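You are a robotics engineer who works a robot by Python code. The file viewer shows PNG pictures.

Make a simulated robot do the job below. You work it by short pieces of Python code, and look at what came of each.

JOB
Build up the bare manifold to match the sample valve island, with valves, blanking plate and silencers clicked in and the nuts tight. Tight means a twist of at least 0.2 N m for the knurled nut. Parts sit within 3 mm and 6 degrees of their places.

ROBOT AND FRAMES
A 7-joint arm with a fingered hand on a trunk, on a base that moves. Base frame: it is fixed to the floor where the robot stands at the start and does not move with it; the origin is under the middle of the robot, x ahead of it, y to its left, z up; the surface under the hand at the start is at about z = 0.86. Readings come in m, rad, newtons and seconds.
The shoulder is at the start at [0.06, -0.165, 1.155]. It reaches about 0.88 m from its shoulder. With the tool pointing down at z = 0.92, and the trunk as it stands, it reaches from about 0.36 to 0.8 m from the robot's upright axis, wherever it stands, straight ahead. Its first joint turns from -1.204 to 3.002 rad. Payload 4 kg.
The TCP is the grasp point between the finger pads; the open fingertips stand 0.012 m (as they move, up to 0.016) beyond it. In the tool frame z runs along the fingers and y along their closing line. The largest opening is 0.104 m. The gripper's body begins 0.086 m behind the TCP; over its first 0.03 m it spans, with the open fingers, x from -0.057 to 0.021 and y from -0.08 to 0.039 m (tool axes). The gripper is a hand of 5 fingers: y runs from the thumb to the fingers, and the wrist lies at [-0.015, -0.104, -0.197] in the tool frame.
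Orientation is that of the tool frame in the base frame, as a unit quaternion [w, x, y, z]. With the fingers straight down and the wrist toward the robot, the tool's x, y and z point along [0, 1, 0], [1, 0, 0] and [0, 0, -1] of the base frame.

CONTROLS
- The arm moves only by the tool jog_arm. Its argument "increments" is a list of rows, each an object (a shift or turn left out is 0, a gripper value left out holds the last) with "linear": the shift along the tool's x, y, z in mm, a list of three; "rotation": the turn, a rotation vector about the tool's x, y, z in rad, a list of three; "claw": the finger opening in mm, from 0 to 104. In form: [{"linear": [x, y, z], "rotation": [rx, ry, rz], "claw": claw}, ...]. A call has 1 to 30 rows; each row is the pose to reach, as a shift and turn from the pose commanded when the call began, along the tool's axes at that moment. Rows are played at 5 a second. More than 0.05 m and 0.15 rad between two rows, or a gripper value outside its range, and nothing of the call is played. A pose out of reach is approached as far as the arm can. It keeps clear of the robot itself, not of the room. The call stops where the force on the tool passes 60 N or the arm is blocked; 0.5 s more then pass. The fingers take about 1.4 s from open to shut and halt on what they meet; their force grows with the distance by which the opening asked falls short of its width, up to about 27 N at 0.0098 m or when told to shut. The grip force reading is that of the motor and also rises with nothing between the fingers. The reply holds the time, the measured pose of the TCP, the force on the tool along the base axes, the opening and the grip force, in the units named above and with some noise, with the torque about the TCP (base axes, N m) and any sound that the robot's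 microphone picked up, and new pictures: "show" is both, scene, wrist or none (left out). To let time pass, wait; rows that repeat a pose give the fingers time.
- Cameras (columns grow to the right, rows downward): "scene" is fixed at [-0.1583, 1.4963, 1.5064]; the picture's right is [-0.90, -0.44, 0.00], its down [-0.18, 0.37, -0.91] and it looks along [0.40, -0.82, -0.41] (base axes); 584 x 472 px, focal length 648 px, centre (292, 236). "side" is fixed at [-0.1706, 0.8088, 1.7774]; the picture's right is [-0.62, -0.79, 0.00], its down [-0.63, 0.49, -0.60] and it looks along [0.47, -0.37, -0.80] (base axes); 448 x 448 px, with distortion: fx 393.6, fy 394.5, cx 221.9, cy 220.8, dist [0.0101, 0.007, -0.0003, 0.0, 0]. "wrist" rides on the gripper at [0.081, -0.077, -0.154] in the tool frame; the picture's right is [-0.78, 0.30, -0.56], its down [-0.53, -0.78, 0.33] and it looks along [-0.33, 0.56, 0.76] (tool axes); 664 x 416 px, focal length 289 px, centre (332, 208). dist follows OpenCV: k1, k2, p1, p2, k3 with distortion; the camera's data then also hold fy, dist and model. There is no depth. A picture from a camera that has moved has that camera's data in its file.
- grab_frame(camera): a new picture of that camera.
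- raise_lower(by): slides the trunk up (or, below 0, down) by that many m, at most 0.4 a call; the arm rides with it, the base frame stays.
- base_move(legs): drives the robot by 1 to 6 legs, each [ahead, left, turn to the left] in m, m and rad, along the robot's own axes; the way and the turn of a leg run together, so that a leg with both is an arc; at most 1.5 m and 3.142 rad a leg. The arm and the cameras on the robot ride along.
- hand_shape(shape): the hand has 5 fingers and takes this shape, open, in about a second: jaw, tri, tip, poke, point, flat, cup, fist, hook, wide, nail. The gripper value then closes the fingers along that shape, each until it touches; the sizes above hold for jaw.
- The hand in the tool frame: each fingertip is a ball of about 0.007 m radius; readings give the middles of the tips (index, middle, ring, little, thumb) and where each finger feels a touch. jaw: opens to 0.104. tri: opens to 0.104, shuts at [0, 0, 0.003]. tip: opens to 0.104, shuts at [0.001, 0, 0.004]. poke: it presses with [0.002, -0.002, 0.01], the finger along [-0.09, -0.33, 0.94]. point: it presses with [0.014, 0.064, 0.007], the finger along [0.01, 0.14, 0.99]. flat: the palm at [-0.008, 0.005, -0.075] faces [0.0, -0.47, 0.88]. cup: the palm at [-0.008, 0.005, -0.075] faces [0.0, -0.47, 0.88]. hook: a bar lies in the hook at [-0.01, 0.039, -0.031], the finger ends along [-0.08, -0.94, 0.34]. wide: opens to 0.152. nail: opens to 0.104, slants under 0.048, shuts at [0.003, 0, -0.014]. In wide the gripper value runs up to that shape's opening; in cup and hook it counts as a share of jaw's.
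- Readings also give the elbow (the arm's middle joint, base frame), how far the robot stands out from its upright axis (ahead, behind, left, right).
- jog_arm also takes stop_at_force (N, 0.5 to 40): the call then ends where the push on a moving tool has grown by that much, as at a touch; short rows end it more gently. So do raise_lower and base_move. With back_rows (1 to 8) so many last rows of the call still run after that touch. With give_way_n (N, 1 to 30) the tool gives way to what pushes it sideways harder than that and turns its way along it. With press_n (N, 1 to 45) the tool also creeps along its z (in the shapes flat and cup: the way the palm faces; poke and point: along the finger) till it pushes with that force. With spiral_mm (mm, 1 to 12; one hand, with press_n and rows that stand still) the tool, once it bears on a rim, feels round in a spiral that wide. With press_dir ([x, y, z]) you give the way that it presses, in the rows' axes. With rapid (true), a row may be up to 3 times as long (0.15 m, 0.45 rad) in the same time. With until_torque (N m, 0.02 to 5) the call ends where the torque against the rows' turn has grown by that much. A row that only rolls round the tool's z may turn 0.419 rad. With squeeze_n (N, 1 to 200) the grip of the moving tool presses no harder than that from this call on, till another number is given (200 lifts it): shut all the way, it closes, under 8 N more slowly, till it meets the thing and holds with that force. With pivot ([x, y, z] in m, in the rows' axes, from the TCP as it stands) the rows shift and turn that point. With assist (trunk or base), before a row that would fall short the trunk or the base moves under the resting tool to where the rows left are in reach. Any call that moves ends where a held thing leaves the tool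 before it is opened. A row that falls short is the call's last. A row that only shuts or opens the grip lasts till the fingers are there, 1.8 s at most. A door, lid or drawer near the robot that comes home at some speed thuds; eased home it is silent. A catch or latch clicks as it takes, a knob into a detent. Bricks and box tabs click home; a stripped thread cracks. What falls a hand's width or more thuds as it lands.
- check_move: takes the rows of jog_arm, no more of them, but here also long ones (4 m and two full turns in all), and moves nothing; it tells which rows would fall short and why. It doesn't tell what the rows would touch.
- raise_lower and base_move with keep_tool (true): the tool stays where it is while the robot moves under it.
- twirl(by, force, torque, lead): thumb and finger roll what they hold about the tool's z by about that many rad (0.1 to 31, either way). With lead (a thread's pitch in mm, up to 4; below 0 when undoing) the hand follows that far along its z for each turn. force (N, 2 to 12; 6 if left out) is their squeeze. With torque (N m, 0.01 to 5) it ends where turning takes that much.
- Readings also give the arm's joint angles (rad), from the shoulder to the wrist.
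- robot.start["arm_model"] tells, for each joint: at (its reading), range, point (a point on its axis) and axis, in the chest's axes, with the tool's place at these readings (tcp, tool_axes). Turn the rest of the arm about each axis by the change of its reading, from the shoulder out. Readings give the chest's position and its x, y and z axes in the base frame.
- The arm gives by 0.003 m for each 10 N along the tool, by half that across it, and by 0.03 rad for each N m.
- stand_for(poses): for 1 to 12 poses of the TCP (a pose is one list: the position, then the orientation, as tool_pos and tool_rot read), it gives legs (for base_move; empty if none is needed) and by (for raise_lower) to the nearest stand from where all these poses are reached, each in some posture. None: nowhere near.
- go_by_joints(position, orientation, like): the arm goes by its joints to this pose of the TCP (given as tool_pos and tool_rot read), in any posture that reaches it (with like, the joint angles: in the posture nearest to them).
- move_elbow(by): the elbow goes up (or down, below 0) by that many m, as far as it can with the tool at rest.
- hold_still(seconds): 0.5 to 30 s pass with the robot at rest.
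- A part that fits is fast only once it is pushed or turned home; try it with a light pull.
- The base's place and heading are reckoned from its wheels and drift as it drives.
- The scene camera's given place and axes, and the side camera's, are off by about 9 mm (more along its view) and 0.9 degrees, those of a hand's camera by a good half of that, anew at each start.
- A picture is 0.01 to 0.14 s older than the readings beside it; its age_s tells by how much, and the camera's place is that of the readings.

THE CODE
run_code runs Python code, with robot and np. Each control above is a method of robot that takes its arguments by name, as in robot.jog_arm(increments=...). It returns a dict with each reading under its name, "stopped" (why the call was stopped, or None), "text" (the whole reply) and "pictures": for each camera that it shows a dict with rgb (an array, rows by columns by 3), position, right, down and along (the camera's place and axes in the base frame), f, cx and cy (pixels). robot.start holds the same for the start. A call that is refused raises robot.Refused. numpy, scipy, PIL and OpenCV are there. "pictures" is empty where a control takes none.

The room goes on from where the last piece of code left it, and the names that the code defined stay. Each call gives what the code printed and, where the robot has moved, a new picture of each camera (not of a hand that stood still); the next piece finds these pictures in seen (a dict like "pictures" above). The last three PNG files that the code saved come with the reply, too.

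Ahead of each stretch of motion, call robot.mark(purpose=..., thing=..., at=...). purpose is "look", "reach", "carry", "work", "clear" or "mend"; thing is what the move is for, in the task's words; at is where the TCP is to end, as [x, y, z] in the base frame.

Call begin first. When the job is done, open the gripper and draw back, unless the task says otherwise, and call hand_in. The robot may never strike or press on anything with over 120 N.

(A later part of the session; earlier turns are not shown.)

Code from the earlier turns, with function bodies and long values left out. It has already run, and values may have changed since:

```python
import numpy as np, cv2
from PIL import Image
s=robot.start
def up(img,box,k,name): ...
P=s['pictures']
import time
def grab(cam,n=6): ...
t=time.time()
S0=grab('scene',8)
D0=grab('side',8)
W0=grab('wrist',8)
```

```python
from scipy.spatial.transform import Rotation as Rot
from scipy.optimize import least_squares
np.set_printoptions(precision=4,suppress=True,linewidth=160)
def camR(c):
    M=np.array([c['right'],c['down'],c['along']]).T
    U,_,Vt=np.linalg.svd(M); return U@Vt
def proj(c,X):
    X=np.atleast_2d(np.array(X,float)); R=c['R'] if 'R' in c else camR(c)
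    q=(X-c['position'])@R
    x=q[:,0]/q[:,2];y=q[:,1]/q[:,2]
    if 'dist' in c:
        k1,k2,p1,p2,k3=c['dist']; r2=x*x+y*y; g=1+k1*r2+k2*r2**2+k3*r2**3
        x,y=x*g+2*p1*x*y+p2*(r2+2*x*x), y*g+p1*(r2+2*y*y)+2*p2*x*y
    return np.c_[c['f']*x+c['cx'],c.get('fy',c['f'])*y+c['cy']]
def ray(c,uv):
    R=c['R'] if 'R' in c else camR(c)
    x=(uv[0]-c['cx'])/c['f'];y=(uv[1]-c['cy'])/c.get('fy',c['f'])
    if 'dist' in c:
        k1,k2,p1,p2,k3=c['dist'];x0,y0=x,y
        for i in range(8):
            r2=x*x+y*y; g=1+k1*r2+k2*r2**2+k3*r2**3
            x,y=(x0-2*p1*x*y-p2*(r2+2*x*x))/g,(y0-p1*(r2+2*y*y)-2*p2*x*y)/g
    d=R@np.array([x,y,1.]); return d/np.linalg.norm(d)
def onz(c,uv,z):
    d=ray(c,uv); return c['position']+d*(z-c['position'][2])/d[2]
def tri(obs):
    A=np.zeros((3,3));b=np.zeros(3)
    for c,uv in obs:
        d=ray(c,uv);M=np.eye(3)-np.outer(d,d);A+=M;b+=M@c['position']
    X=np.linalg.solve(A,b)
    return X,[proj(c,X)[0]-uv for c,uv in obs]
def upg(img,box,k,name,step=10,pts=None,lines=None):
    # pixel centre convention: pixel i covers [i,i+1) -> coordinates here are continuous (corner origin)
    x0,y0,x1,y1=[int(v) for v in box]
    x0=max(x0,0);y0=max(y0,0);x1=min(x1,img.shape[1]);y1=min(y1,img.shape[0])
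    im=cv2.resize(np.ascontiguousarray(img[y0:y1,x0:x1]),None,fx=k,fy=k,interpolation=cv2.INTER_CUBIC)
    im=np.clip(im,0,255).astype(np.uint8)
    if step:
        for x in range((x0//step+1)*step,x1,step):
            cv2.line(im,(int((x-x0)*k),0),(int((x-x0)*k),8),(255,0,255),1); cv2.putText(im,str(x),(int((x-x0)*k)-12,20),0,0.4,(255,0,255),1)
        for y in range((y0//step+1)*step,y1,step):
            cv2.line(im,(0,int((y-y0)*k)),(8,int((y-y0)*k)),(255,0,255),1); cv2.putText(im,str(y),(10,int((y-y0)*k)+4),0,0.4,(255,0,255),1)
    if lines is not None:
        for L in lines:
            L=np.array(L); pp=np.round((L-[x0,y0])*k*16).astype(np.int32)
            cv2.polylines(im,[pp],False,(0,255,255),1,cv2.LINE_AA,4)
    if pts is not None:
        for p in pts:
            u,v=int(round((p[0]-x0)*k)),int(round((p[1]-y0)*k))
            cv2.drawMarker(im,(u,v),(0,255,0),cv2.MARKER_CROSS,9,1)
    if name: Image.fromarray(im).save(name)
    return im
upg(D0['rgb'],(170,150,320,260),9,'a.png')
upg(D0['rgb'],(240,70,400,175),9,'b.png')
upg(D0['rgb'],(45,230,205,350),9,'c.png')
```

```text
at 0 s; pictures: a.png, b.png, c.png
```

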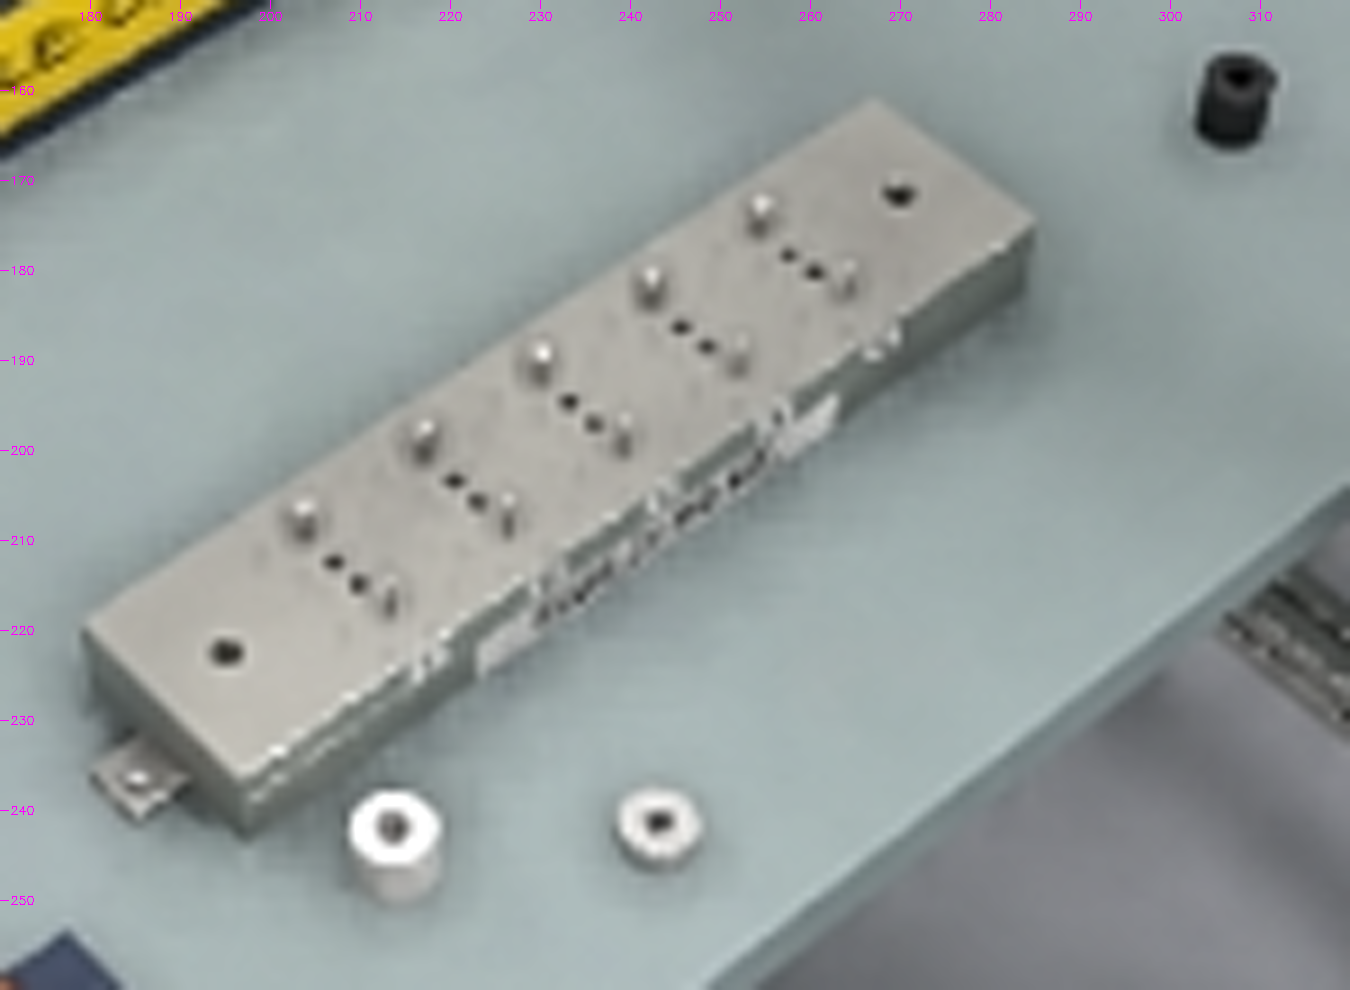

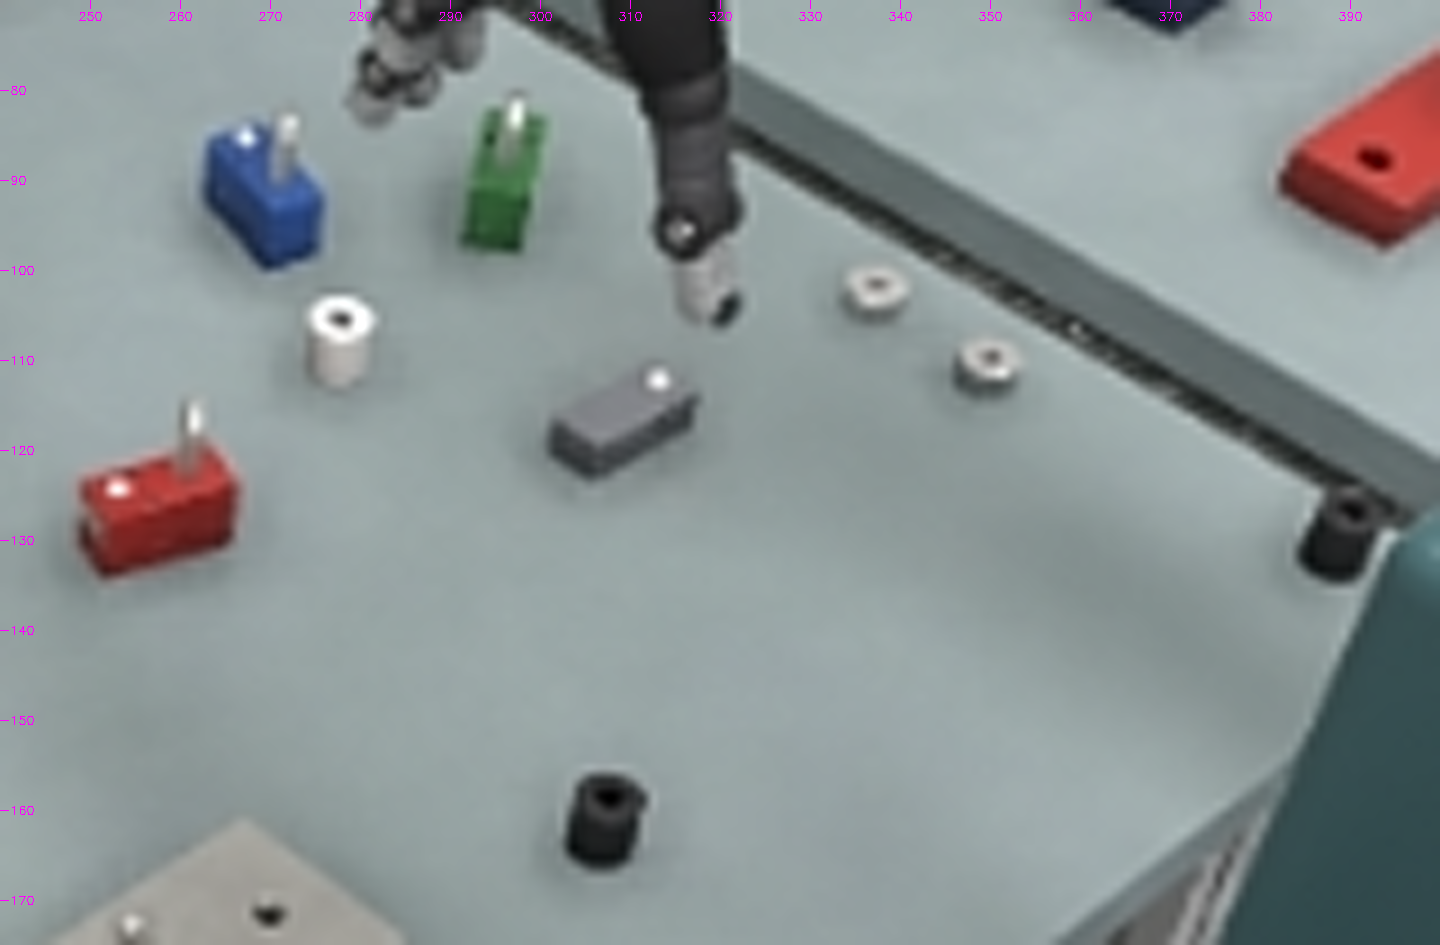

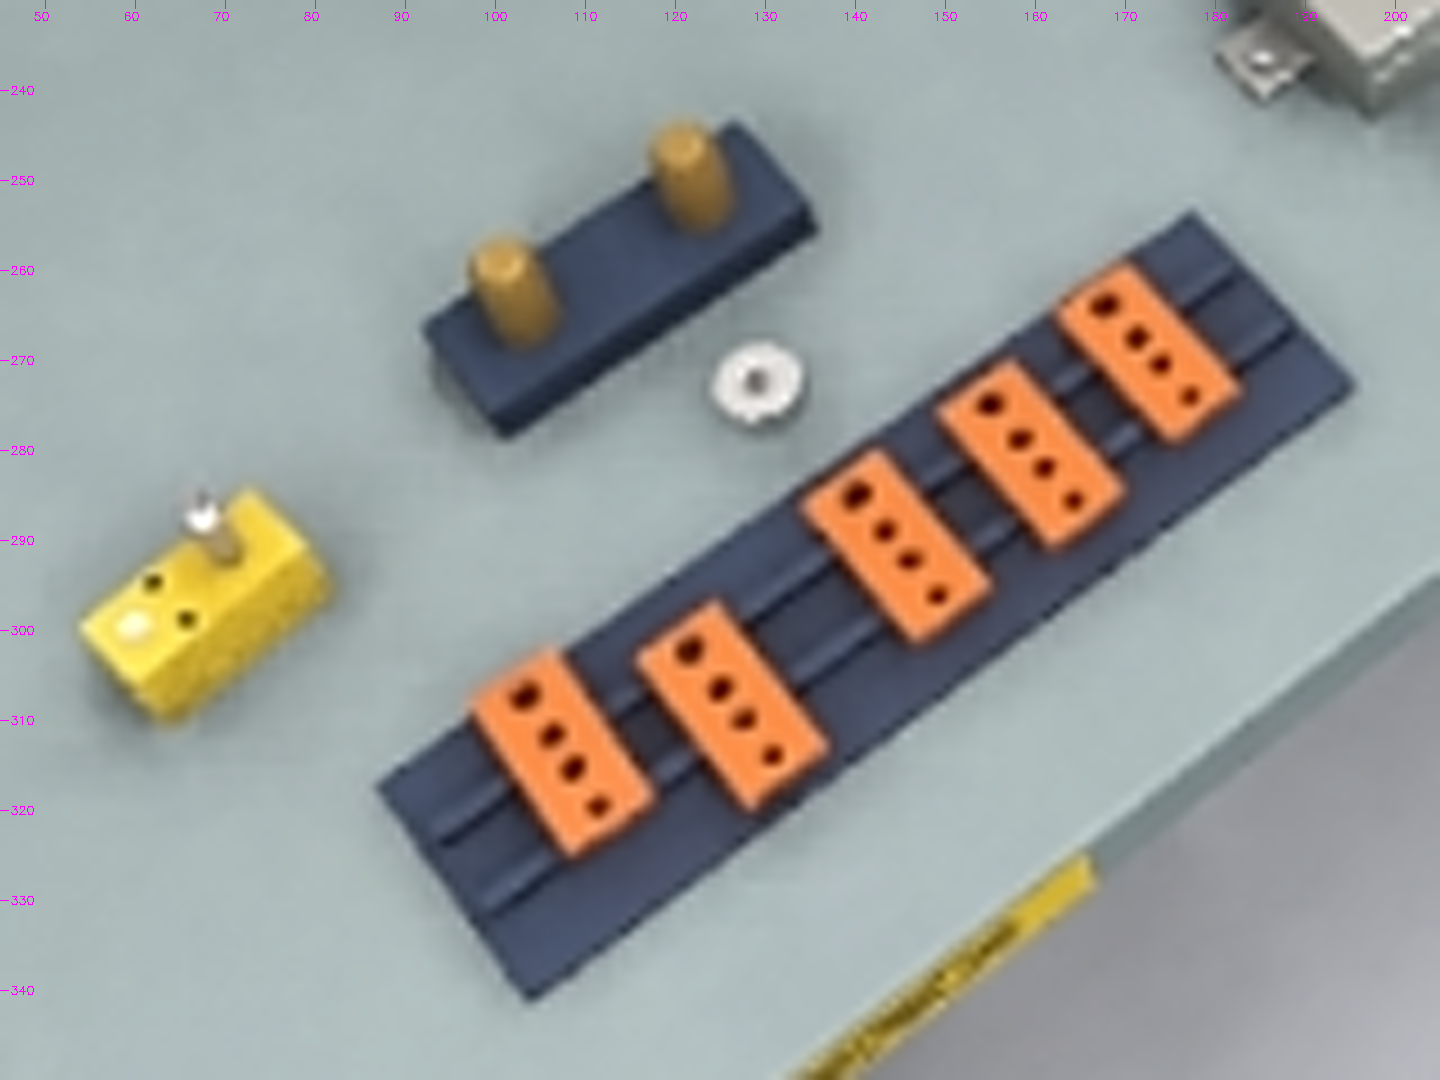

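```python
def gray(c):
    a=c['avg'] if 'avg' in c else c['rgb'].astype(np.float32)
    return a.mean(2)
def blob(c,uv,r=2.5,dark=True,it=4,ch=None):
    g=gray(c) if ch is None else (c['avg'] if 'avg' in c else c['rgb'].astype(np.float32))[...,ch]
    u,v=uv
    for i in range(it):
        R=int(r+3); x0,y0=int(u)-R,int(v)-R
        if x0<0 or y0<0 or x0+2*R+1>g.shape[1] or y0+2*R+1>g.shape[0]: return np.array([u,v])
        p=g[y0:y0+2*R+1,x0:x0+2*R+1]
        yy,xx=np.mgrid[y0:y0+2*R+1,x0:x0+2*R+1]+0.5
        d=np.hypot(xx-u,yy-v)
        ring=p[(d>r)&(d<r+1.5)]
        bg=np.median(ring)
        w=(bg-p) if dark else (p-bg)
        w=w*np.clip(r+0.5-d,0,1); w=np.clip(w-0.15*w.max(),0,None)
        if w.sum()<=0: break
        u,v=(w*xx).sum()/w.sum(),(w*yy).sum()/w.sum()
    return np.array([u,v])
def cv(o,k,p): return np.array([o[0]+p[0]/k,o[1]+p[1]/k])
obs={}  # name -> {cam:uv}
def add(n,cam,uv): obs.setdefault(n,{})[cam]=np.array(uv,float)
da={'hL':(227,652),'hR':(898,195),'p1b':(334,562),'p1f':(358,584),'p2b':(454,480),'p2f':(477,501),'p3b':(569,402),'p3f':(594,424),'p4b':(681,327),'p4f':(707,346),'p5b':(788,255),'p5f':(814,272),'cwA':(393,826),'nA':(659,822)}
for n,p in da.items(): add(n,'D',blob(D0,cv((170,150),9,p),r=2.0 if n[0]=='p' else 2.6))
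add('cbA','D',cv((170,150),9,(1240,77)))
for n,p in {'mBL':(83,625),'mFL':(243,778),'mFR':(1036,217),'mBR':(875,97)}.items(): add(n,'D',cv((170,150),9,p))
for n,p in {'cwB':(341,319),'nC':(877,285),'nD':(992,357),'cbB':(1353,510),'dotG':(659,380),'dotR':(118,488),'dotB':(246,136),'stR':(194,403),'stB':(289,118),'stGn':(517,97)}.items(): add(n,'D',cv((240,70),9,p))
gd={'g1a':(1105,304),'g1b':(1137,337),'g1c':(1161,364),'g1d':(1190,396),'g2a':(991,404),'g2b':(1020,439),'g2c':(1045,467),'g2d':(1074,500),'g3a':(856,495),'g3b':(885,530),'g3c':(909,559),'g3d':(937,595),'g4a':(689,651),'g4b':(720,689),'g4c':(744,719),'g4d':(772,755),'g5a':(525,696),'g5b':(552,735),'g5c':(573,768),'g5d':(598,805),'nB':(757,381),'yh1':(153,582),'yh2':(187,620)}
for n,p in gd.items(): add(n,'D',blob(D0,cv((45,230),9,p),r=2.2,ch=0))
for n,p in {'dotY':(134,626),'s1':(681,144),'s2':(500,261),'tBR':(1192,210),'tFR':(1356,385),'tFL':(530,1002),'tBL':(376,787)}.items(): add(n,'D',cv((45,230),9,p))
sa={'hL':(227,943),'hR':(592,575),'p1b':(279,870),'p1f':(317,877),'p2b':(347,802),'p2f':(381,808),'p3b':(410,738),'p3f':(445,745),'p4b':(470,681),'p4f':(504,686),'p5b':(527,623),'p5f':(560,627),'cwA':(479,1025),'nA':(708,987)}
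for n,p in sa.items(): add(n,'S',blob(S0,cv((240,130),7,p),r=2.3 if n[0]=='p' else 3))
for n,p in {'cbA':(812,478),'mBL':(65,957),'mFL':(322,1008),'mFR':(728,567),'mBR':(514,535),'cwB':(321,290),'nC':(750,212),'nD':(882,233),'cbB':(1248,238),'dotG':(624,277),'dotR':(214,397),'dotB':(142,208),'stR':(268,298),'stB':(193,149),'stGn':(387,115)}.items(): add(n,'S',cv((240,130),7,p))
gs={'g1a':(1017,271),'g1b':(1071,282),'g1c':(1110,292),'g1d':(1159,302),'g2a':(958,359),'g2b':(1011,372),'g2c':(1053,383),'g2d':(1103,393),'g3a':(871,451),'g3b':(928,464),'g3c':(970,475),'g3d':(1022,487),'g4a':(788,595),'g4b':(846,609),'g4c':(891,622),'g4d':(945,634),'g5a':(631,675),'g5b':(688,692),'g5c':(733,705),'g5d':(787,720),'nB':(686,424),'yh1':(148,685),'yh2':(212,694)}
for n,p in gs.items(): add(n,'S',blob(S0,cv((120,270),7,p),r=2.8,ch=0))
for n,p in {'dotY':(155,712),'s1':(520,203),'s2':(391,320),'tFR':(1303,283),'tFL':(810,910),'tBL':(495,820)}.items(): add(n,'S',cv((120,270),7,p))
wa={'hR':(650,811),'p1b':(88,541),'p1f':(63,565),'p2b':(224,604),'p2f':(202,627),'p3b':(347,661),'p3f':(329,684),'p4b':(460,713),'p4f':(444,735),'p5b':(563,760),'p5f':(549,782),'cbA':(854,976),'cwB':(1108,696),'nD':(1243,1029)}
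for n,p in wa.items(): add(n,'W',blob(W0,cv((0,0),3,p),r=3.5 if n[0]=='p' else (4.5 if n in('hR',) else 2.5)))
for n,p in {'mFR':(662,908),'mBR':(731,766),'dotR':(949,619),'stR':(1000,636)}.items(): add(n,'W',cv((0,0),3,p))
C0={'S':S0,'D':D0,'W':W0}
for n,o in obs.items():
    if len(o)>1:
        X,e=tri([(C0[k],uv) for k,uv in o.items()]); print(n,X,np.round(np.ravel(e),1))
```

```text
hL [0.3805 0.47   0.9203] [-0.6 -0.7  1.1  0.7]
hR [0.3923 0.1765 0.9221] [ 1.5 -1.1  1.3  1.5 -1.3 -4.5]
p1b [0.3901 0.4145 0.9128] [ 1.7 -1.   2.   2.6 -0.9 -7.1]
p1f [0.3782 0.4138 0.9129] [ 1.7 -1.   1.9  2.5 -1.  -7. ]
p2b [0.3914 0.3657 0.9149] [ 1.7 -1.   1.8  2.4 -0.9 -6.5]
p2f [0.3798 0.3654 0.9151] [ 1.8 -1.1  1.8  2.4 -1.  -6.7]
p3b [0.393  0.3177 0.917 ] [ 1.7 -1.   1.8  2.2 -0.9 -6.3]
p3f [0.3812 0.317  0.9168] [ 1.7 -1.1  1.6  2.1 -1.  -6.1]
p4b [0.3945 0.2696 0.9181] [ 1.6 -0.9  1.7  1.9 -0.8 -5.7]
p4f [0.3827 0.269  0.9187] [ 1.5 -1.   1.7  1.8 -0.8 -5.6]
p5b [0.3956 0.2222 0.9204] [ 1.6 -1.   1.6  1.7 -1.  -5.2]
p5f [0.3837 0.2217 0.9217] [ 1.6 -1.   1.5  1.6 -1.  -5.2]
cwA [0.3041 0.4648 0.9097] [-0.5 -0.6  0.9  0.5]
nA [0.2617 0.3971 0.8997] [-0.4 -0.4  0.7  0.4]
cbA [0.3634 0.046  0.9197] [ 1.1 -0.9  0.8  0.6 -1.4 -2.8]
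mBL [0.417  0.4984 0.9207] [-0.8 -0.9  1.4  0.9]
mFL [0.3395 0.4933 0.9206] [-0.5 -0.5  0.8  0.5]
mFR [0.3547 0.1501 0.9241] [ 1.5 -0.7  0.8  0.8 -1.2 -4.1]
mBR [0.431  0.153  0.9223] [ 1.4 -0.7  1.7  1.4 -0.5 -5. ]
cwB [ 0.6087 -0.0582  0.9211] [ 1.3  0.   2.1  1.4  0.4 -5. ]
nC [ 0.4974 -0.2314  0.9233] [-0.3 -0.3  0.4  0.2]
nD [ 0.4367 -0.2291  0.9242] [-0.1  0.3  0.7 -0.1  0.2 -1.2]
cbB [ 0.2897 -0.2498  0.9365] [ 0.   0.  -0.1 -0. ]
dotG [ 0.5075 -0.1194  0.9262] [-0.3 -0.4  0.5  0.3]
dotR [0.5876 0.0741 0.9206] [ 1.4 -0.2  2.3  2.   0.7 -5.7]
dotB [ 0.7135 -0.0937  0.9335] [-0.4 -0.5  0.7  0.5]
stR [0.5756 0.0513 0.9547] [ 1.3 -0.   2.5  1.9  1.  -6.1]
stB [ 0.6808 -0.0812  0.9656] [-0.8 -0.9  1.2  0.9]
stGn [ 0.6316 -0.1579  0.9672] [-0.4 -0.5  0.6  0.4]
g1a [0.3304 0.5952 0.8983] [-0.7 -0.8  1.3  0.7]
g1b [0.3153 0.5941 0.8988] [-0.7 -0.7  1.2  0.7]
g1c [0.3043 0.5935 0.8983] [-0.7 -0.7  1.2  0.7]
g1d [0.2905 0.5927 0.8983] [-0.7 -0.7  1.2  0.7]
g2a [0.3242 0.6381 0.8971] [-0.7 -0.8  1.3  0.8]
g2b [0.3093 0.6377 0.8975] [-0.7 -0.8  1.4  0.8]
g2c [0.2978 0.6371 0.8969] [-0.7 -0.8  1.3  0.8]
g2d [0.2839 0.6364 0.8973] [-0.7 -0.8  1.4  0.8]
g3a [0.324  0.6825 0.8954] [-0.8 -0.9  1.5  0.9]
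g3b [0.3091 0.682  0.896 ] [-0.7 -0.8  1.4  0.8]
g3c [0.2975 0.6812 0.8956] [-0.8 -0.8  1.4  0.8]
g3d [0.2836 0.6808 0.8959] [-0.7 -0.8  1.3  0.8]
g4a [0.3122 0.7421 0.8942] [-0.8 -0.9  1.5  0.9]
g4b [0.2974 0.7409 0.8941] [-0.8 -0.9  1.6  0.9]
g4c [0.2859 0.7403 0.8937] [-0.8 -0.9  1.5  0.9]
g4d [0.2722 0.7396 0.8938] [-0.8 -0.9  1.5  0.9]
g5a [0.3287 0.7831 0.8928] [-0.9 -1.   1.7  1.1]
g5b [0.3145 0.7826 0.8923] [-0.9 -0.9  1.7  1. ]
g5c [0.3023 0.7829 0.8929] [-0.9 -0.9  1.7  1. ]
g5d [0.2886 0.7827 0.893 ] [-0.8 -0.9  1.6  1. ]
nB [0.3755 0.6856 0.8905] [-0.8 -0.8  1.4  0.9]
yh1 [0.4154 0.8466 0.9045] [-0.7 -0.7  1.3  0.9]
yh2 [0.3984 0.8442 0.9048] [-1.  -1.   1.9  1.2]
dotY [0.4047 0.8562 0.9061] [-1.1 -1.   1.9  1.3]
s1 [0.4324 0.6691 0.931 ] [-1.  -1.   1.6  1.1]
s2 [0.4306 0.7279 0.9291] [-1.  -1.   1.7  1.2]
tFR [0.2694 0.5506 0.8876] [-0.5 -0.6  1.   0.5]
tFL [0.2602 0.8218 0.8784] [-0.9 -1.   1.8  1.1]
tBL [0.338  0.8265 0.8793] [-0.9 -1.   1.8  1.1]
at 0 s; pictures: none, as the robot has not moved
```

```python
def q2R(q): return Rot.from_quat([q[1],q[2],q[3],q[0]]).as_matrix()
def R2q(R):
    q=Rot.from_matrix(R).as_quat(); return [float(q[3]),float(q[0]),float(q[1]),float(q[2])]
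p0=np.array(s['tool_pos']);R0=q2R(s['tool_rot'])
ft=np.array(s['fingertips'])@R0.T+p0
upg(S0['rgb'],(300,30,400,100),12,'a.png',pts=proj(S0,ft))
upg(D0['rgb'],(265,45,345,115),12,'b.png',pts=proj(D0,ft))
upg(W0['rgb'],(250,140,450,400),4,'c.png',pts=proj(W0,ft),step=20)
print(proj(S0,ft),proj(D0,ft),proj(W0,ft))
print(R0.T@(W0['position']-p0), R0.T@camR(W0))
```

```text
[[325.1369  94.6906]
 [327.4174  93.9659]
 [330.4589  91.0517]
 [333.9623  81.5197]
 [375.7652  98.8382]] [[284.5859  83.8563]
 [288.8981  81.7469]
 [294.0272  78.1112]
 [300.0855  69.3321]
 [321.0542 105.8678]] [[347.2354 192.7853]
 [362.4216 203.8167]
 [380.8789 214.064 ]
 [412.1565 218.6073]
 [298.0322 361.0054]]
[ 0.0819 -0.0766 -0.1543] [[-0.7758 -0.5348 -0.3348]
 [ 0.2955 -0.7769  0.556 ]
 [-0.5575  0.3324  0.7607]]
at 0 s; pictures: a.png, b.png, c.png
```

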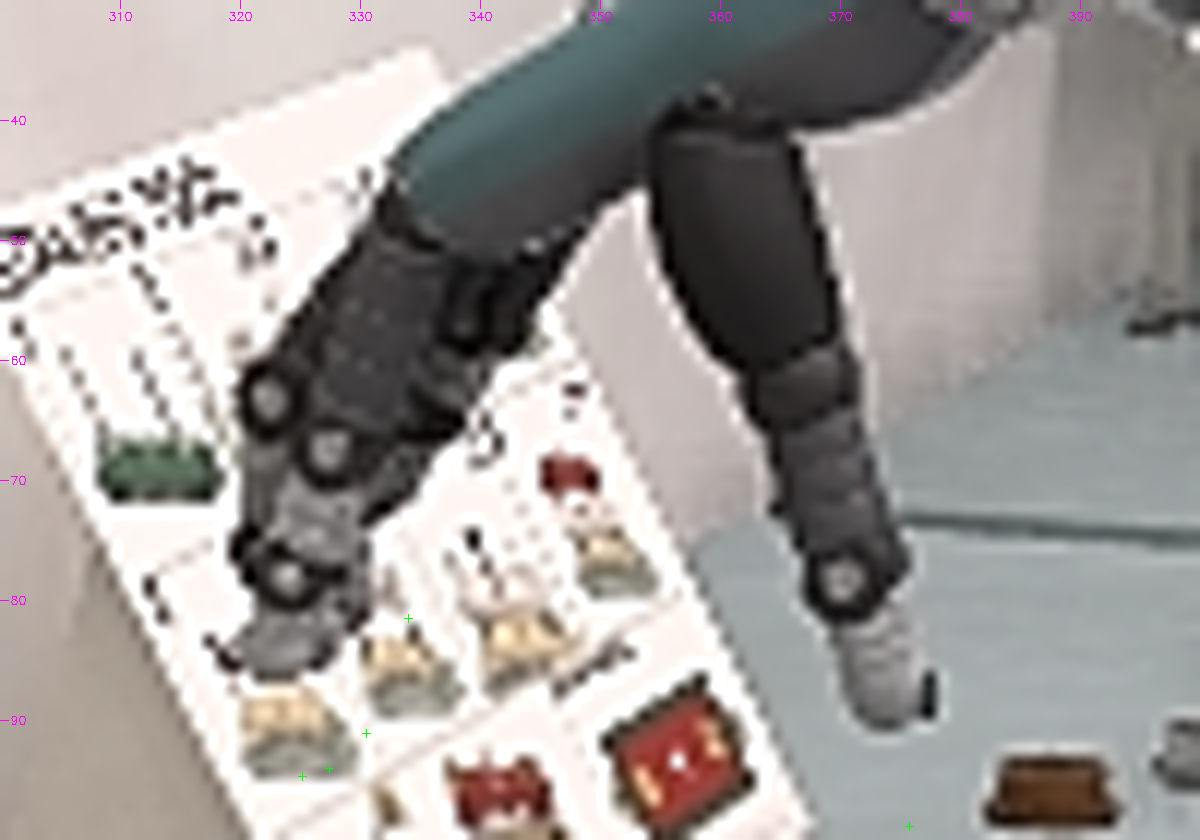

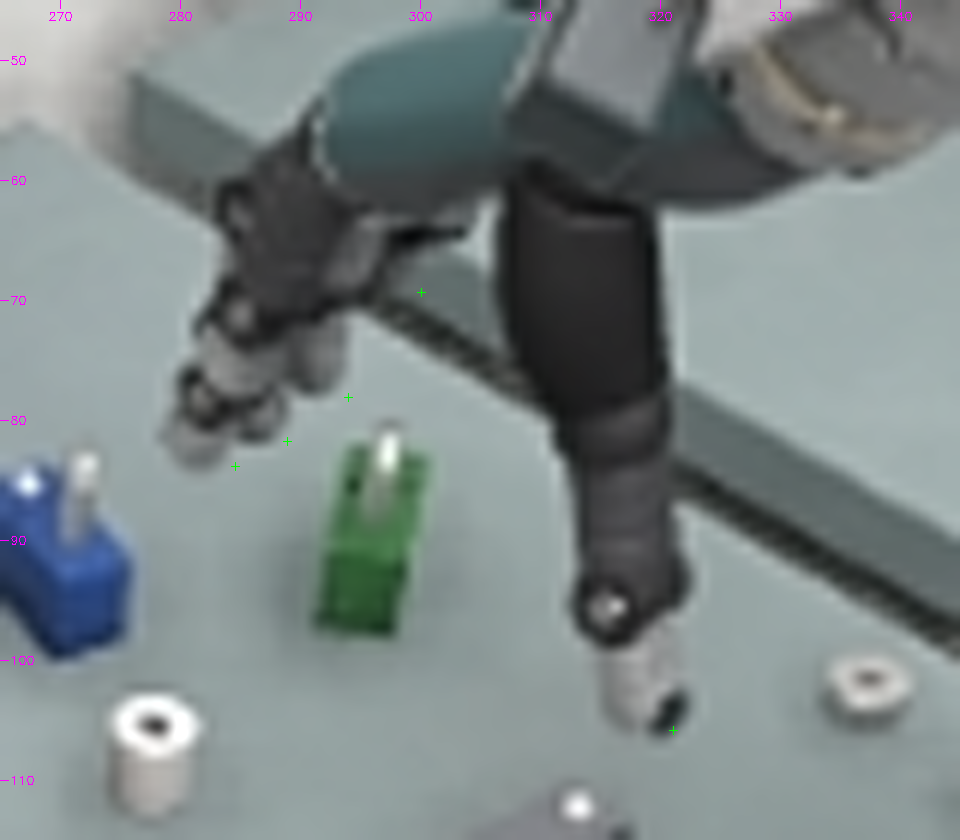

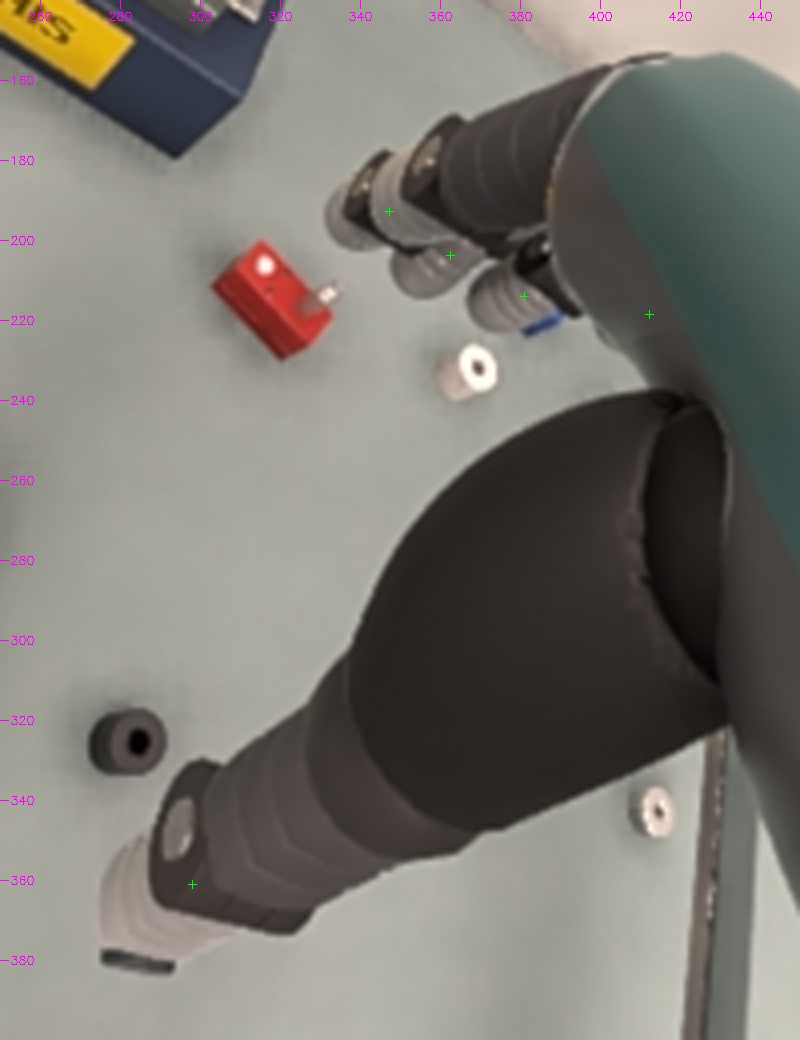

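```python
def adj(c,d):
    c2=dict(c); c2['R']=Rot.from_rotvec(d[3:6]).as_matrix()@camR(c); c2['position']=c['position']+d[:3]; return c2
names=[n for n,o in obs.items() if len(o)>1]
X0=np.array([tri([(C0[k],uv) for k,uv in obs[n].items()])[0] for n in names])
tipobs=[('S',0,(323,83)),('S',4,(373.7,87.3)),('D',0,(281.3,81.3)),('D',4,(318.5,103.2)),('W',0,(339.5,193.7)),('W',1,(356,206)),('W',2,(375.5,214.5)),('W',4,(286.5,367.5))]
groups={'man':[n for n in names if n[0]=='p' or n in('hL','hR','mBL','mFL','mFR','mBR')],'gas':[n for n in names if n[0]=='g'],'nut':['nA','nB','nC','nD'],'coil':['cwA','cwB','cbA','cbB'],'dot':['dotR','dotB','dotY'],'st':['stR','stB','stGn'],'tray':['tFR','tFL','tBL'],'sil':['s1','s2']}
def res(x):
    cams={k:adj(C0[k],x[6*i:6*i+6]) for i,k in enumerate('SDW')}
    X=x[18:].reshape(-1,3); r=[]
    for i,k in enumerate('SDW'):
        sp,sr=(0.006,0.009) if k!='W' else (0.0035,0.006)
        r+=list(x[6*i:6*i+3]/sp)+list(x[6*i+3:6*i+6]/sr)
    for n,p in zip(names,X):
        sg=0.2 if n[0] in 'pgh' else 0.5
        for k,uv in obs[n].items(): r+=list((proj(cams[k],p)[0]-uv)/sg)
    for k,i,uv in tipobs: r+=list((proj(cams[k],ft[i])[0]-uv)/(1.0 if k!='W' else 4))
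    for g,L in groups.items():
        z=np.array([X[names.index(n),2] for n in L]); r+=list((z-z.mean())/0.0003)
    return np.array(r)
sol=least_squares(res,np.r_[np.zeros(18),X0.ravel()],x_scale=0.001)
print(sol.x[:18].reshape(3,6),2*sol.cost,len(sol.fun)-len(sol.x))
CA={k:adj(C0[k],sol.x[6*i:6*i+6]) for i,k in enumerate('SDW')}
PT=dict(zip(names,sol.x[18:].reshape(-1,3)))
for n in names: print(n,PT[n])
for k,i,uv in tipobs: print(k,i,proj(CA[k],ft[i])[0]-uv)
```

```text
[[-0.0047 -0.0045 -0.0061  0.0147 -0.002  -0.0006]
 [-0.0016  0.0034  0.0026  0.0037  0.0036 -0.0098]
 [ 0.0033 -0.0039  0.002   0.0018 -0.0013 -0.0034]] 43.300846908821 165
hL [0.3853 0.4616 0.8943]
hR [0.3986 0.1644 0.8941]
p1b [0.393  0.4134 0.8943]
p1f [0.3808 0.4128 0.8943]
p2b [0.3949 0.3631 0.8945]
p2f [0.383  0.3629 0.8945]
p3b [0.397  0.3133 0.8945]
p3f [0.3849 0.3127 0.8945]
p4b [0.399  0.2633 0.8943]
p4f [0.387  0.2627 0.8944]
p5b [0.4011 0.2131 0.8943]
p5f [0.3889 0.2125 0.8946]
cwA [0.3076 0.4566 0.883 ]
nA [0.265  0.3863 0.8703]
cbA [0.3713 0.0224 0.883 ]
mBL [0.4232 0.4897 0.8944]
mFL [0.3436 0.4854 0.8944]
mFR [0.3596 0.1366 0.8944]
mBR [0.4384 0.1398 0.8943]
cwB [ 0.6293 -0.0911  0.883 ]
nC [ 0.5185 -0.2911  0.8704]
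nD [ 0.4569 -0.2909  0.8703]
cbB [ 0.3017 -0.3111  0.883 ]
dotG [ 0.5253 -0.1657  0.8796]
dotR [0.6018 0.0547 0.89  ]
dotB [ 0.7368 -0.1365  0.89  ]
stR [0.5909 0.0291 0.9229]
stB [ 0.7039 -0.1244  0.9229]
stGn [ 0.6532 -0.2054  0.9229]
g1a [0.3334 0.5913 0.8753]
g1b [0.3182 0.5901 0.8754]
g1c [0.3067 0.5899 0.8753]
g1d [0.2928 0.5892 0.8753]
g2a [0.3267 0.6355 0.8753]
g2b [0.3118 0.635  0.8754]
g2c [0.2998 0.6349 0.8753]
g2d [0.2859 0.6341 0.8754]
g3a [0.3261 0.6813 0.8753]
g3b [0.3111 0.6807 0.8754]
g3c [0.2992 0.6801 0.8753]
g3d [0.2852 0.6798 0.8754]
g4a [0.3138 0.7422 0.8754]
g4b [0.2988 0.7411 0.8754]
g4c [0.287  0.7409 0.8753]
g4d [0.2731 0.7403 0.8753]
g5a [0.3302 0.784  0.8753]
g5b [0.3156 0.7839 0.8752]
g5c [0.3035 0.784  0.8754]
g5d [0.2896 0.7839 0.8754]
nB [0.3783 0.6841 0.8703]
yh1 [0.4175 0.8475 0.888 ]
yh2 [0.4006 0.8452 0.8886]
dotY [0.4072 0.8572 0.89  ]
s1 [0.4367 0.6659 0.9104]
s2 [0.4341 0.7263 0.9103]
tFR [0.2719 0.5456 0.8625]
tFL [0.2605 0.8245 0.8624]
tBL [0.3396 0.828  0.8625]
S 0 [0.2365 0.4473]
S 4 [ 0.4327 -0.1725]
D 0 [ 0.5559 -0.0249]
D 4 [-0.1723 -0.1876]
W 0 [0.9307 0.326 ]
W 1 [-0.0128 -0.9725]
W 2 [-0.8113  0.7536]
W 4 [ 2.1748 -2.7756]
at 0 s; pictures: none, as the robot has not moved
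```

```python
AM=s['arm_model']
Jp=np.array(AM['point']);Ja=np.array(AM['axis']);Ja/=np.linalg.norm(Ja,axis=1)[:,None];Jat=np.array(AM['at']);Jr=np.array(AM['range'])
T0p=np.array(AM['tcp']);T0R=np.array(AM['tool_axes']).T
U,_,Vt=np.linalg.svd(T0R);T0R=U@Vt
def rodr(a,t):
    K=np.array([[0,-a[2],a[1]],[a[2],0,-a[0]],[-a[1],a[0],0]]);return np.eye(3)+np.sin(t)*K+(1-np.cos(t))*K@K
def fk(q,jac=False):
    R=np.eye(3);t=np.zeros(3);ax=[];pt=[]
    for i in range(7):
        ax.append(R@Ja[i]);pt.append(R@Jp[i]+t)
        Ri=rodr(Ja[i],q[i]-Jat[i]);ti=Jp[i]-Ri@Jp[i]
        t=R@ti+t;R=R@Ri
    p=R@T0p+t;Rr=R@T0R
    if not jac: return p,Rr,np.array(pt)
    ax=np.array(ax);pt=np.array(pt)
    return p,Rr,np.vstack([np.cross(ax,p-pt).T,ax.T]),pt
def Rz(a): return rodr(np.array([0,0,1.]),a)
RD=np.array([[0,1,0],[1,0,0],[0,0,-1.]]).T
def Ryaw(deg): return Rz(np.radians(deg))@RD
def logR(R):
    return Rot.from_matrix(R).as_rotvec()
def ik(p,R,q0,mg=0.05,it=60):
    q=np.array(q0,float);lo=Jr[:,0]+mg;hi=Jr[:,1]-mg
    for i in range(it):
        pp,RR,J,_=fk(q,True)
        e=np.r_[p-pp,0.3*logR(R@RR.T)];J=J.copy();J[3:]*=0.3
        if np.linalg.norm(e)<2e-4: return q,True
        free=np.ones(7,bool)
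        for k in range(3):
            Jf=J*free
            dq=Jf.T@np.linalg.solve(Jf@Jf.T+1e-4*np.eye(6),e)
            bad=((q<=lo+1e-9)&(dq<0))|((q>=hi-1e-9)&(dq>0))
            if not bad.any(): break
            free&=~bad
        m=np.abs(dq).max()
        if m>0.4: dq*=0.4/m
        q=np.clip(q+dq,lo,hi)
    return q,False
print(fk(Jat)[0],fk(np.array(s['joint angles']))[0]+s['chest position'],s['tool_pos'])
print(fk(np.zeros(7)))
# yaw range map for the TCP at given position relative to chest
def yawrange(pc,q0=Jat):
    best=None
    q,ok=ik(pc,Ryaw(40),q0,it=150)
    y0=40
    if not ok:
        for y0 in (0,80,-40,120):
            q,ok=ik(pc,Ryaw(y0),q0,it=150)
            if ok: break
    if not ok: return None
    out=[]
    for sg in (-1,1):
        qq=q.copy();y=y0
        while abs(y-y0)<360:
            q2,ok=ik(pc,Ryaw(y+sg*5),qq)
            if not ok: break
            qq=q2;y+=sg*5
        out.append(y)
    return out
t=time.time()
for dz in (-0.25,-0.38,-0.5):
    print('dz',dz)
    for x in (0.3,0.4,0.5,0.6,0.7,0.8):
        print(x,[yawrange(np.array([x,y,dz])) for y in (0.5,0.3,0.1,-0.1,-0.3,-0.5,-0.7)])
print(time.time()-t)
```

```text
[0.3476 0.1495 0.0474] [0.3494 0.1482 1.2032] [0.3527, 0.1478, 1.2014]
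(array([ 0.0241, -0.1498, -0.8803]), array([[-0.0001,  0.7998, -0.6002],
       [ 1.    , -0.0004, -0.0006],
       [-0.0007, -0.6002, -0.7998]]), array([[ 0.0575, -0.0943,  0.0001],
       [ 0.0575, -0.1643,  0.0002],
       [ 0.0577, -0.1643, -0.1018],
       [ 0.0782, -0.1645, -0.3398],
       [ 0.0585, -0.1645, -0.4422],
       [ 0.0589, -0.1646, -0.6599],
       [ 0.059 , -0.1647, -0.7148]]))
dz -0.25
0.3 [None, [20, 95], [-320, 140], None, [30, 90], [-30, 95], [-185, 45]]
0.4 [None, [5, 80], [-280, 80], [25, 60], [-320, 85], [-25, 110], [-160, -35]]
0.5 [None, [0, 70], [-295, 65], [-300, 50], [-325, 20], [-195, -5], [-120, -35]]
0.6 [None, [15, 50], [-90, 50], [-315, 40], [-170, 15], [-135, -10], None]
0.7 [None, None, [-45, 35], [-95, 25], [-105, 10], [-80, -20], None]
0.8 [None, None, None, [-35, 10], [-40, -10], None, None]
dz -0.38
0.3 [None, [10, 100], [-295, 40], [-310, -35], [10, 110], [-80, 95], [-185, 15]]
0.4 [None, [0, 85], [-305, 90], [15, 65], [-360, 30], [-45, 65], [-150, -35]]
0.5 [None, [5, 65], [-310, 70], [-320, 55], [-360, 25], [-180, -5], [-110, -40]]
0.6 [None, [30, 50], [-75, 50], [-145, 40], [-155, 20], [-120, -10], None]
0.7 [None, None, [-35, 35], [-80, 25], [-90, 5], [-65, -25], None]
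0.8 [None, None, None, None, None, None, None]
dz -0.5
0.3 [None, [15, 95], [-295, 15], [40, 85], [-5, 50], None, [-155, 10]]
0.4 [None, [10, 80], [-305, 20], [30, 75], [-5, 45], [-360, 30], [-120, -10]]
0.5 [None, [20, 60], [-95, 70], [20, 65], [-10, 45], [-145, 55], None]
0.6 [None, None, [-50, 50], [-105, 50], [-120, 40], [-95, -15], None]
0.7 [None, None, None, [-55, 20], [-65, 0], None, None]
0.8 [None, None, None, None, None, None, None]
91.92920231819153
at 0 s; pictures: none, as the robot has not moved
```

```python
for uv in [(248.5,260),(320,203.5),(165.8,324.8),(205,293.7)]: print('edge',onz(CA['D'],uv,0.86))
for uv in [(0,402),(438,171),(0,282),(237,147)]: print('edgeS',onz(CA['S'],uv,0.86))
print('leg',onz(CA['D'],(330,263),0),onz(CA['D'],(140,435),0),onz(CA['S'],(398,408),0))
print('sample base',onz(CA['S'],(155,270.5),0.86),onz(CA['S'],(113,262),0.86),onz(CA['S'],(245.7,202),0.86))
# zero-config data
_,_,J0,P0_=fk(np.zeros(7),True); AX0=J0[3:].T; print(AX0)
pz,Rz0,_=fk(np.zeros(7))
SH=np.array([0.0575,-0.1643,0.0]); WR0=np.array([0.0589,-0.1646,-0.6599]); WT=Rz0.T@(WR0-pz); print(WT)
```

```text
edge [0.215  0.4099 0.86  ]
edge [0.2291 0.1124 0.86  ]
edge [0.2031 0.6871 0.86  ]
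edge [0.2093 0.5626 0.86  ]
edgeS [0.5841 0.9791 0.86  ]
edgeS [ 0.2483 -0.3403  0.86  ]
edgeS [0.8878 0.7066 0.86  ]
edgeS [ 0.9155 -0.3022  0.86  ]
leg [ 0.2972 -0.286   0.    ] [0.2366 0.9063 0.    ] [ 0.2992 -0.2823  0.    ]
sample base [0.6294 0.5311 0.86  ] [0.7362 0.5375 0.86  ] [0.6465 0.1136 0.86  ]
[[ 0.     -1.      0.0006]
 [-1.      0.     -0.0021]
 [ 0.0021 -0.0006 -1.    ]
 [ 0.0001 -1.      0.0006]
 [ 0.0021 -0.0007 -1.    ]
 [ 0.0001 -1.      0.0007]
 [ 0.0021 -0.0007 -1.    ]]
[-0.015  -0.1044 -0.1972]
at 0 s; pictures: none, as the robot has not moved
```

```python
def Ry_(a): return Rot.from_rotvec(np.outer(np.atleast_1d(a),[0,-1,0])).as_matrix()
L1=np.array([0.0207,0,-0.3398]); L2=np.array([-0.0193,0,-0.3201])
_q4=np.linspace(0.11,2.7,2000); _d=np.linalg.norm(L1+Ry_(_q4)@L2,axis=1); _i=_d.argmax(); _q4=_q4[_i:];_d=_d[_i:]
PSI=np.radians(np.arange(-180,180,4.))
def aik(pc,R):
    """all solutions over swivel: returns q (n,7), margin, elbow"""
    W=pc+R@WT; v=W-SH; d=np.linalg.norm(v)
    if d>_d[0]-1e-4 or d<_d[-1]: return None
    q4=np.interp(-d,-_d,_q4); R4=Ry_(q4)[0]; w0=L1+R4@L2
    a=w0/np.linalg.norm(w0); b=v/d
    # frames
    n0=np.array([0,1.,0]); e0=np.cross(n0,a); 
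    if e0@L1<0: e0=-e0
    F0=np.c_[a,e0,np.cross(a,e0)]
    dn=np.array([0,0,-1.]); e=dn-b*(dn@b); e/=np.linalg.norm(e); g=np.cross(b,e)
    E=np.outer(np.cos(PSI),e)+np.outer(np.sin(PSI),g)
    F=np.stack([np.tile(b,(len(PSI),1)),E,np.cross(b,E)],2)
    Rs=F@F0.T
    eu=Rot.from_matrix(Rs).as_euler('YXZ')
    qs1=-eu
    qs2=np.c_[qs1[:,0]+np.pi,np.pi-qs1[:,1],qs1[:,2]+np.pi]
    Rw=np.transpose(Rs@R4,(0,2,1))@(R@Rz0.T)
    ew=-Rot.from_matrix(Rw).as_euler('ZYZ')
    ew2=np.c_[ew[:,0]+np.pi,-ew[:,1],ew[:,2]+np.pi]
    Q=np.concatenate([np.c_[x,np.full(len(PSI),q4),y] for x in (qs1,qs2) for y in (ew,ew2)])
    Q=(Q+np.pi)%(2*np.pi)-np.pi
    mg=np.minimum(Q-Jr[:,0],Jr[:,1]-Q)
    El=np.tile(SH+Rs@L1,(4,1))
    return Q,mg.min(1),El
import warnings; warnings.filterwarnings('ignore')
Q,mg,El=aik(T0p,T0R); i=np.abs(Q-Jat).max(1).argmin(); print(Q[i],Jat,mg[i],El[i],np.degrees(PSI[i%90]))
def best(pc,yaw,pos6=True):
    r=aik(np.array(pc),Ryaw(yaw))
    if r is None: return -9,None
    Q,mg,El=r
    ok=(Q[:,5]>0) if pos6 is True else ((Q[:,5]<0) if pos6 is False else np.ones(len(Q),bool))
    m=np.where(ok,mg,-9); i=m.argmax(); return m[i],Q[i]
yaws=np.arange(-180,181,15)
def line(pc,pos6=True):
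    return ''.join(' ' if m<-5 else ('.' if m<0.02 else str(min(int(m*10),9))) for m in [best(pc,y,pos6)[0] for y in yaws])
for dz in (-0.25,-0.35,-0.45):
    print('dz',dz,' yaw -180..180 step 15; y_rel=0.3,0.1,-0.1,-0.3,-0.5')
    for x in (0.3,0.4,0.5,0.6,0.7):
        print(x,'|'.join(line([x,y,dz]) for y in (0.3,0.1,-0.1,-0.3,-0.5)))
```

```text
[ 2.1099  0.0514 -1.2199  1.8553 -1.5802  1.9311 -1.3586] [ 2.1061  0.0487 -1.2172  1.856  -1.583   1.9349 -1.3563] 0.07607020379387386 [ 0.3459 -0.1624  0.1808] -104.0
dz -0.25  yaw -180..180 step 15; y_rel=0.3,0.1,-0.1,-0.3,-0.5
0.3 .............01123212210.|5443222112221000012245565|43332210...    ...0122334|433210...  ...01233444444|4444432222334555666554554
0.4 .     ......01223313210..|4332222223343323332577654|4433333321000001134556654|2222222211001233456654332|4434455544555678874323344
0.5          ...012231210    |2211111223456666325776542|3232333344433342257875443|2222223344444434787643222|244333456675567875310 .12
0.6            ..01100       |      0123456673256541   |0011223345666742478753210|.122233456666235876420  .|   2445677745685         
0.7                          |         123453143       |      3456777514661      |     245677732474        |       467465            
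dz -0.35  yaw -180..180 step 15; y_rel=0.3,0.1,-0.1,-0.3,-0.5
0.3 .............01223222210.|5433221111222211223455665|5544332110......011234445|43322110....0112344555544|4434543322445667787644554
0.4        .....0122332221.. |4332222222344323444587654|5444333332211112345667655|3333333322112345567865443|4433345443466789975433344
0.5          ...01222121.    |2111111223455445445765432|4333333444433353458976544|3333334454334445898754433|3444455555555599864     3
0.6             ..010.       |       12344556435653    |  122344555545535897642  |  333445555562469875     |    556666745673         
0.7                          |          2344324        |       45666652474       |      5666674356         |        45451            
dz -0.45  yaw -180..180 step 15; y_rel=0.3,0.1,-0.1,-0.3,-0.5
0.3 ..     .....01112323210..|543322211223320.024667765|654443323221..02234456666|554443321...2344566777765|45555431.0357889898765554
0.4          ...0112322210   |4322222222332101345776554|554433333321..13567788765|4444444420..2356789976654|5455564321255999986544445
0.5           ...012211.     |    01122344322345665432 |4444444444320134579987654|4444445532112557999765444|  555665433647975        
0.6               .          |        123444544542     |    34455543335479862    |   2455654335358862      |     4766675561          
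0.7                          |           12312         |        455565363        |       36667335          |
at 0 s; pictures: none, as the robot has not moved
```

```python
def path_margin(poses,qstart=None,tol=0.6):
    """poses: list of (pc,yaw); DP maximising the min joint margin on a continuous branch"""
    prevQ=None;hist=[]
    for pc,y in poses:
        r=aik(np.array(pc),Ryaw(y))
        if r is None: return -9,None
        Q,mg,El=r
        # natural arm only: elbow not crossing the chest
        mg=np.where((El[:,1]<0.0)|(El[:,0]>0.25),mg,-1)
        if prevQ is None:
            val=mg.copy()
            if qstart is not None: val=np.where(np.abs(Q-qstart).max(1)<tol,val,-5)
            bk=None
        else:
            D=np.abs(Q[:,None,:]-prevQ[None,:,:]).max(2)
            V=np.where(D<0.25,pval[None,:]-0.001*D,-5); bk=V.argmax(1); val=np.minimum(V.max(1),mg)
        hist.append((Q,bk));prevQ,pval=Q,val
    i=val.argmax();m=val[i];qs=[]
    for Q,bk in hist[::-1]:
        qs.append(Q[i]); 
        if bk is not None: i=bk[i]
    return m,np.array(qs[::-1])
def seg(a,ya,b,yb,n=None):
    a=np.array(a);b=np.array(b);n=n or int(max(np.linalg.norm(b-a)/0.02,abs(yb-ya)/5))+2
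    return [(a+(b-a)*t,ya+(yb-ya)*t) for t in np.linspace(0,1,n)]
ST={i:(PT['p%db'%i]+PT['p%df'%i])/2 for i in range(1,6)}
V={'Y':((0.41,0.838),-82,5),'R':((0.595,0.038),-113,4),'B':((0.717,-0.129),160,2),'G':((0.66,-0.213),135,1),'P':((0.524,-0.15),92,3)}
def test(k,stand,ch=1.27):
    (x,y),th,st=V[k];c=np.array([stand[0],stand[1],ch])
    d=(2.3-th+180)%360-180
    for dd in (d,d-360*np.sign(d)):
      if abs(dd)>230: continue
      for m in range(4):
        y0=(th+90*m+180)%360-180
        a=np.array([x,y,0.88])-c;b=np.r_[ST[st][:2],0.92]-c;u=np.array([0,0,0.07])
        P_=seg(a,y0,a+u,y0)+seg(a+u,y0,b+u,y0+dd)+seg(b+u,y0+dd,b,y0+dd)
        mm,qs=path_margin(P_)
        if mm>0: print(k,stand,'len' if m%2==0 else 'wid',y0,round(y0+dd),'margin %.2f'%mm,np.round(qs[0],1),np.round(qs[-1],1))
t=time.time()
test('Y',(-0.12,0.65))
for k in 'RBGP': test(k,(0.0,0.15))
print(time.time()-t)
```

```text
Y (-0.12, 0.65) wid 8 92 margin 0.42 [ 1.1  0.  -1.6  1.4  0.5 -1.3  1.4] [ 1.2  1.  -1.5  0.8  2.2 -1.5 -2. ]
Y (-0.12, 0.65) len 98 182 margin 0.18 [ 1.2  0.1 -1.6  1.  -1.4  0.9  2.2] [ 1.5  0.7 -2.2  0.7 -1.1  1.8 -0.1]
R (0.0, 0.15) len -113 2 margin 0.31 [ 1.5  0.1 -2.2  0.9 -1.5  1.7 -0.4] [ 1.8 -0.1 -2.2  2.  -2.3  1.3 -0.8]
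R (0.0, 0.15) wid -23 92 margin 0.48 [ 1.3  0.6 -1.8  1.6  0.6 -1.2  1.7] [ 0.7  0.3 -1.   1.9  1.1 -1.4 -0.5]
R (0.0, 0.15) len 67 182 margin 0.44 [ 1.1  0.7 -1.4  1.3  1.7 -0.8 -0.8] [ 1.4  0.  -1.8  1.3  2.1 -1.5 -2. ]
B (0.0, 0.15) len -20 -178 margin 0.14 [ 1.3  0.6 -1.8  1.  -2.2  0.8 -2. ] [ 1.2 -0.3 -1.6  0.9 -1.3  1.7  1.2]
B (0.0, 0.15) len -20 182 margin 0.14 [ 1.1  0.6 -1.4  1.   0.8 -0.9  1. ] [ 1.2 -0.3 -1.6  0.9  1.8 -1.7 -2. ]
P (0.0, 0.15) len 92 2 margin 0.29 [ 1.1  1.  -1.4  1.2  2.1 -1.3 -1.7] [ 1.6 -0.1 -2.1  1.9  0.8 -1.4  2.2]
P (0.0, 0.15) wid -178 -268 margin 0.28 [ 1.5  0.6 -2.2  0.9 -1.   1.7  0.2] [ 0.5  0.1 -0.8  1.8 -2.3  1.5  2.6]
P (0.0, 0.15) len -88 -178 margin 0.31 [ 1.5  0.8 -2.1  1.6 -2.1  1.5 -0.6] [ 1.3 -0.1 -1.6  1.1 -1.3  1.7  1.2]
P (0.0, 0.15) wid 2 -88 margin 0.08 [ 0.8  1.2 -1.2  1.8 -2.4  0.8 -2.3] [ 1.4 -0.3 -1.9  1.3 -1.7  1.9  0. ]
17.932138919830322
at 0 s; pictures: none, as the robot has not moved
```

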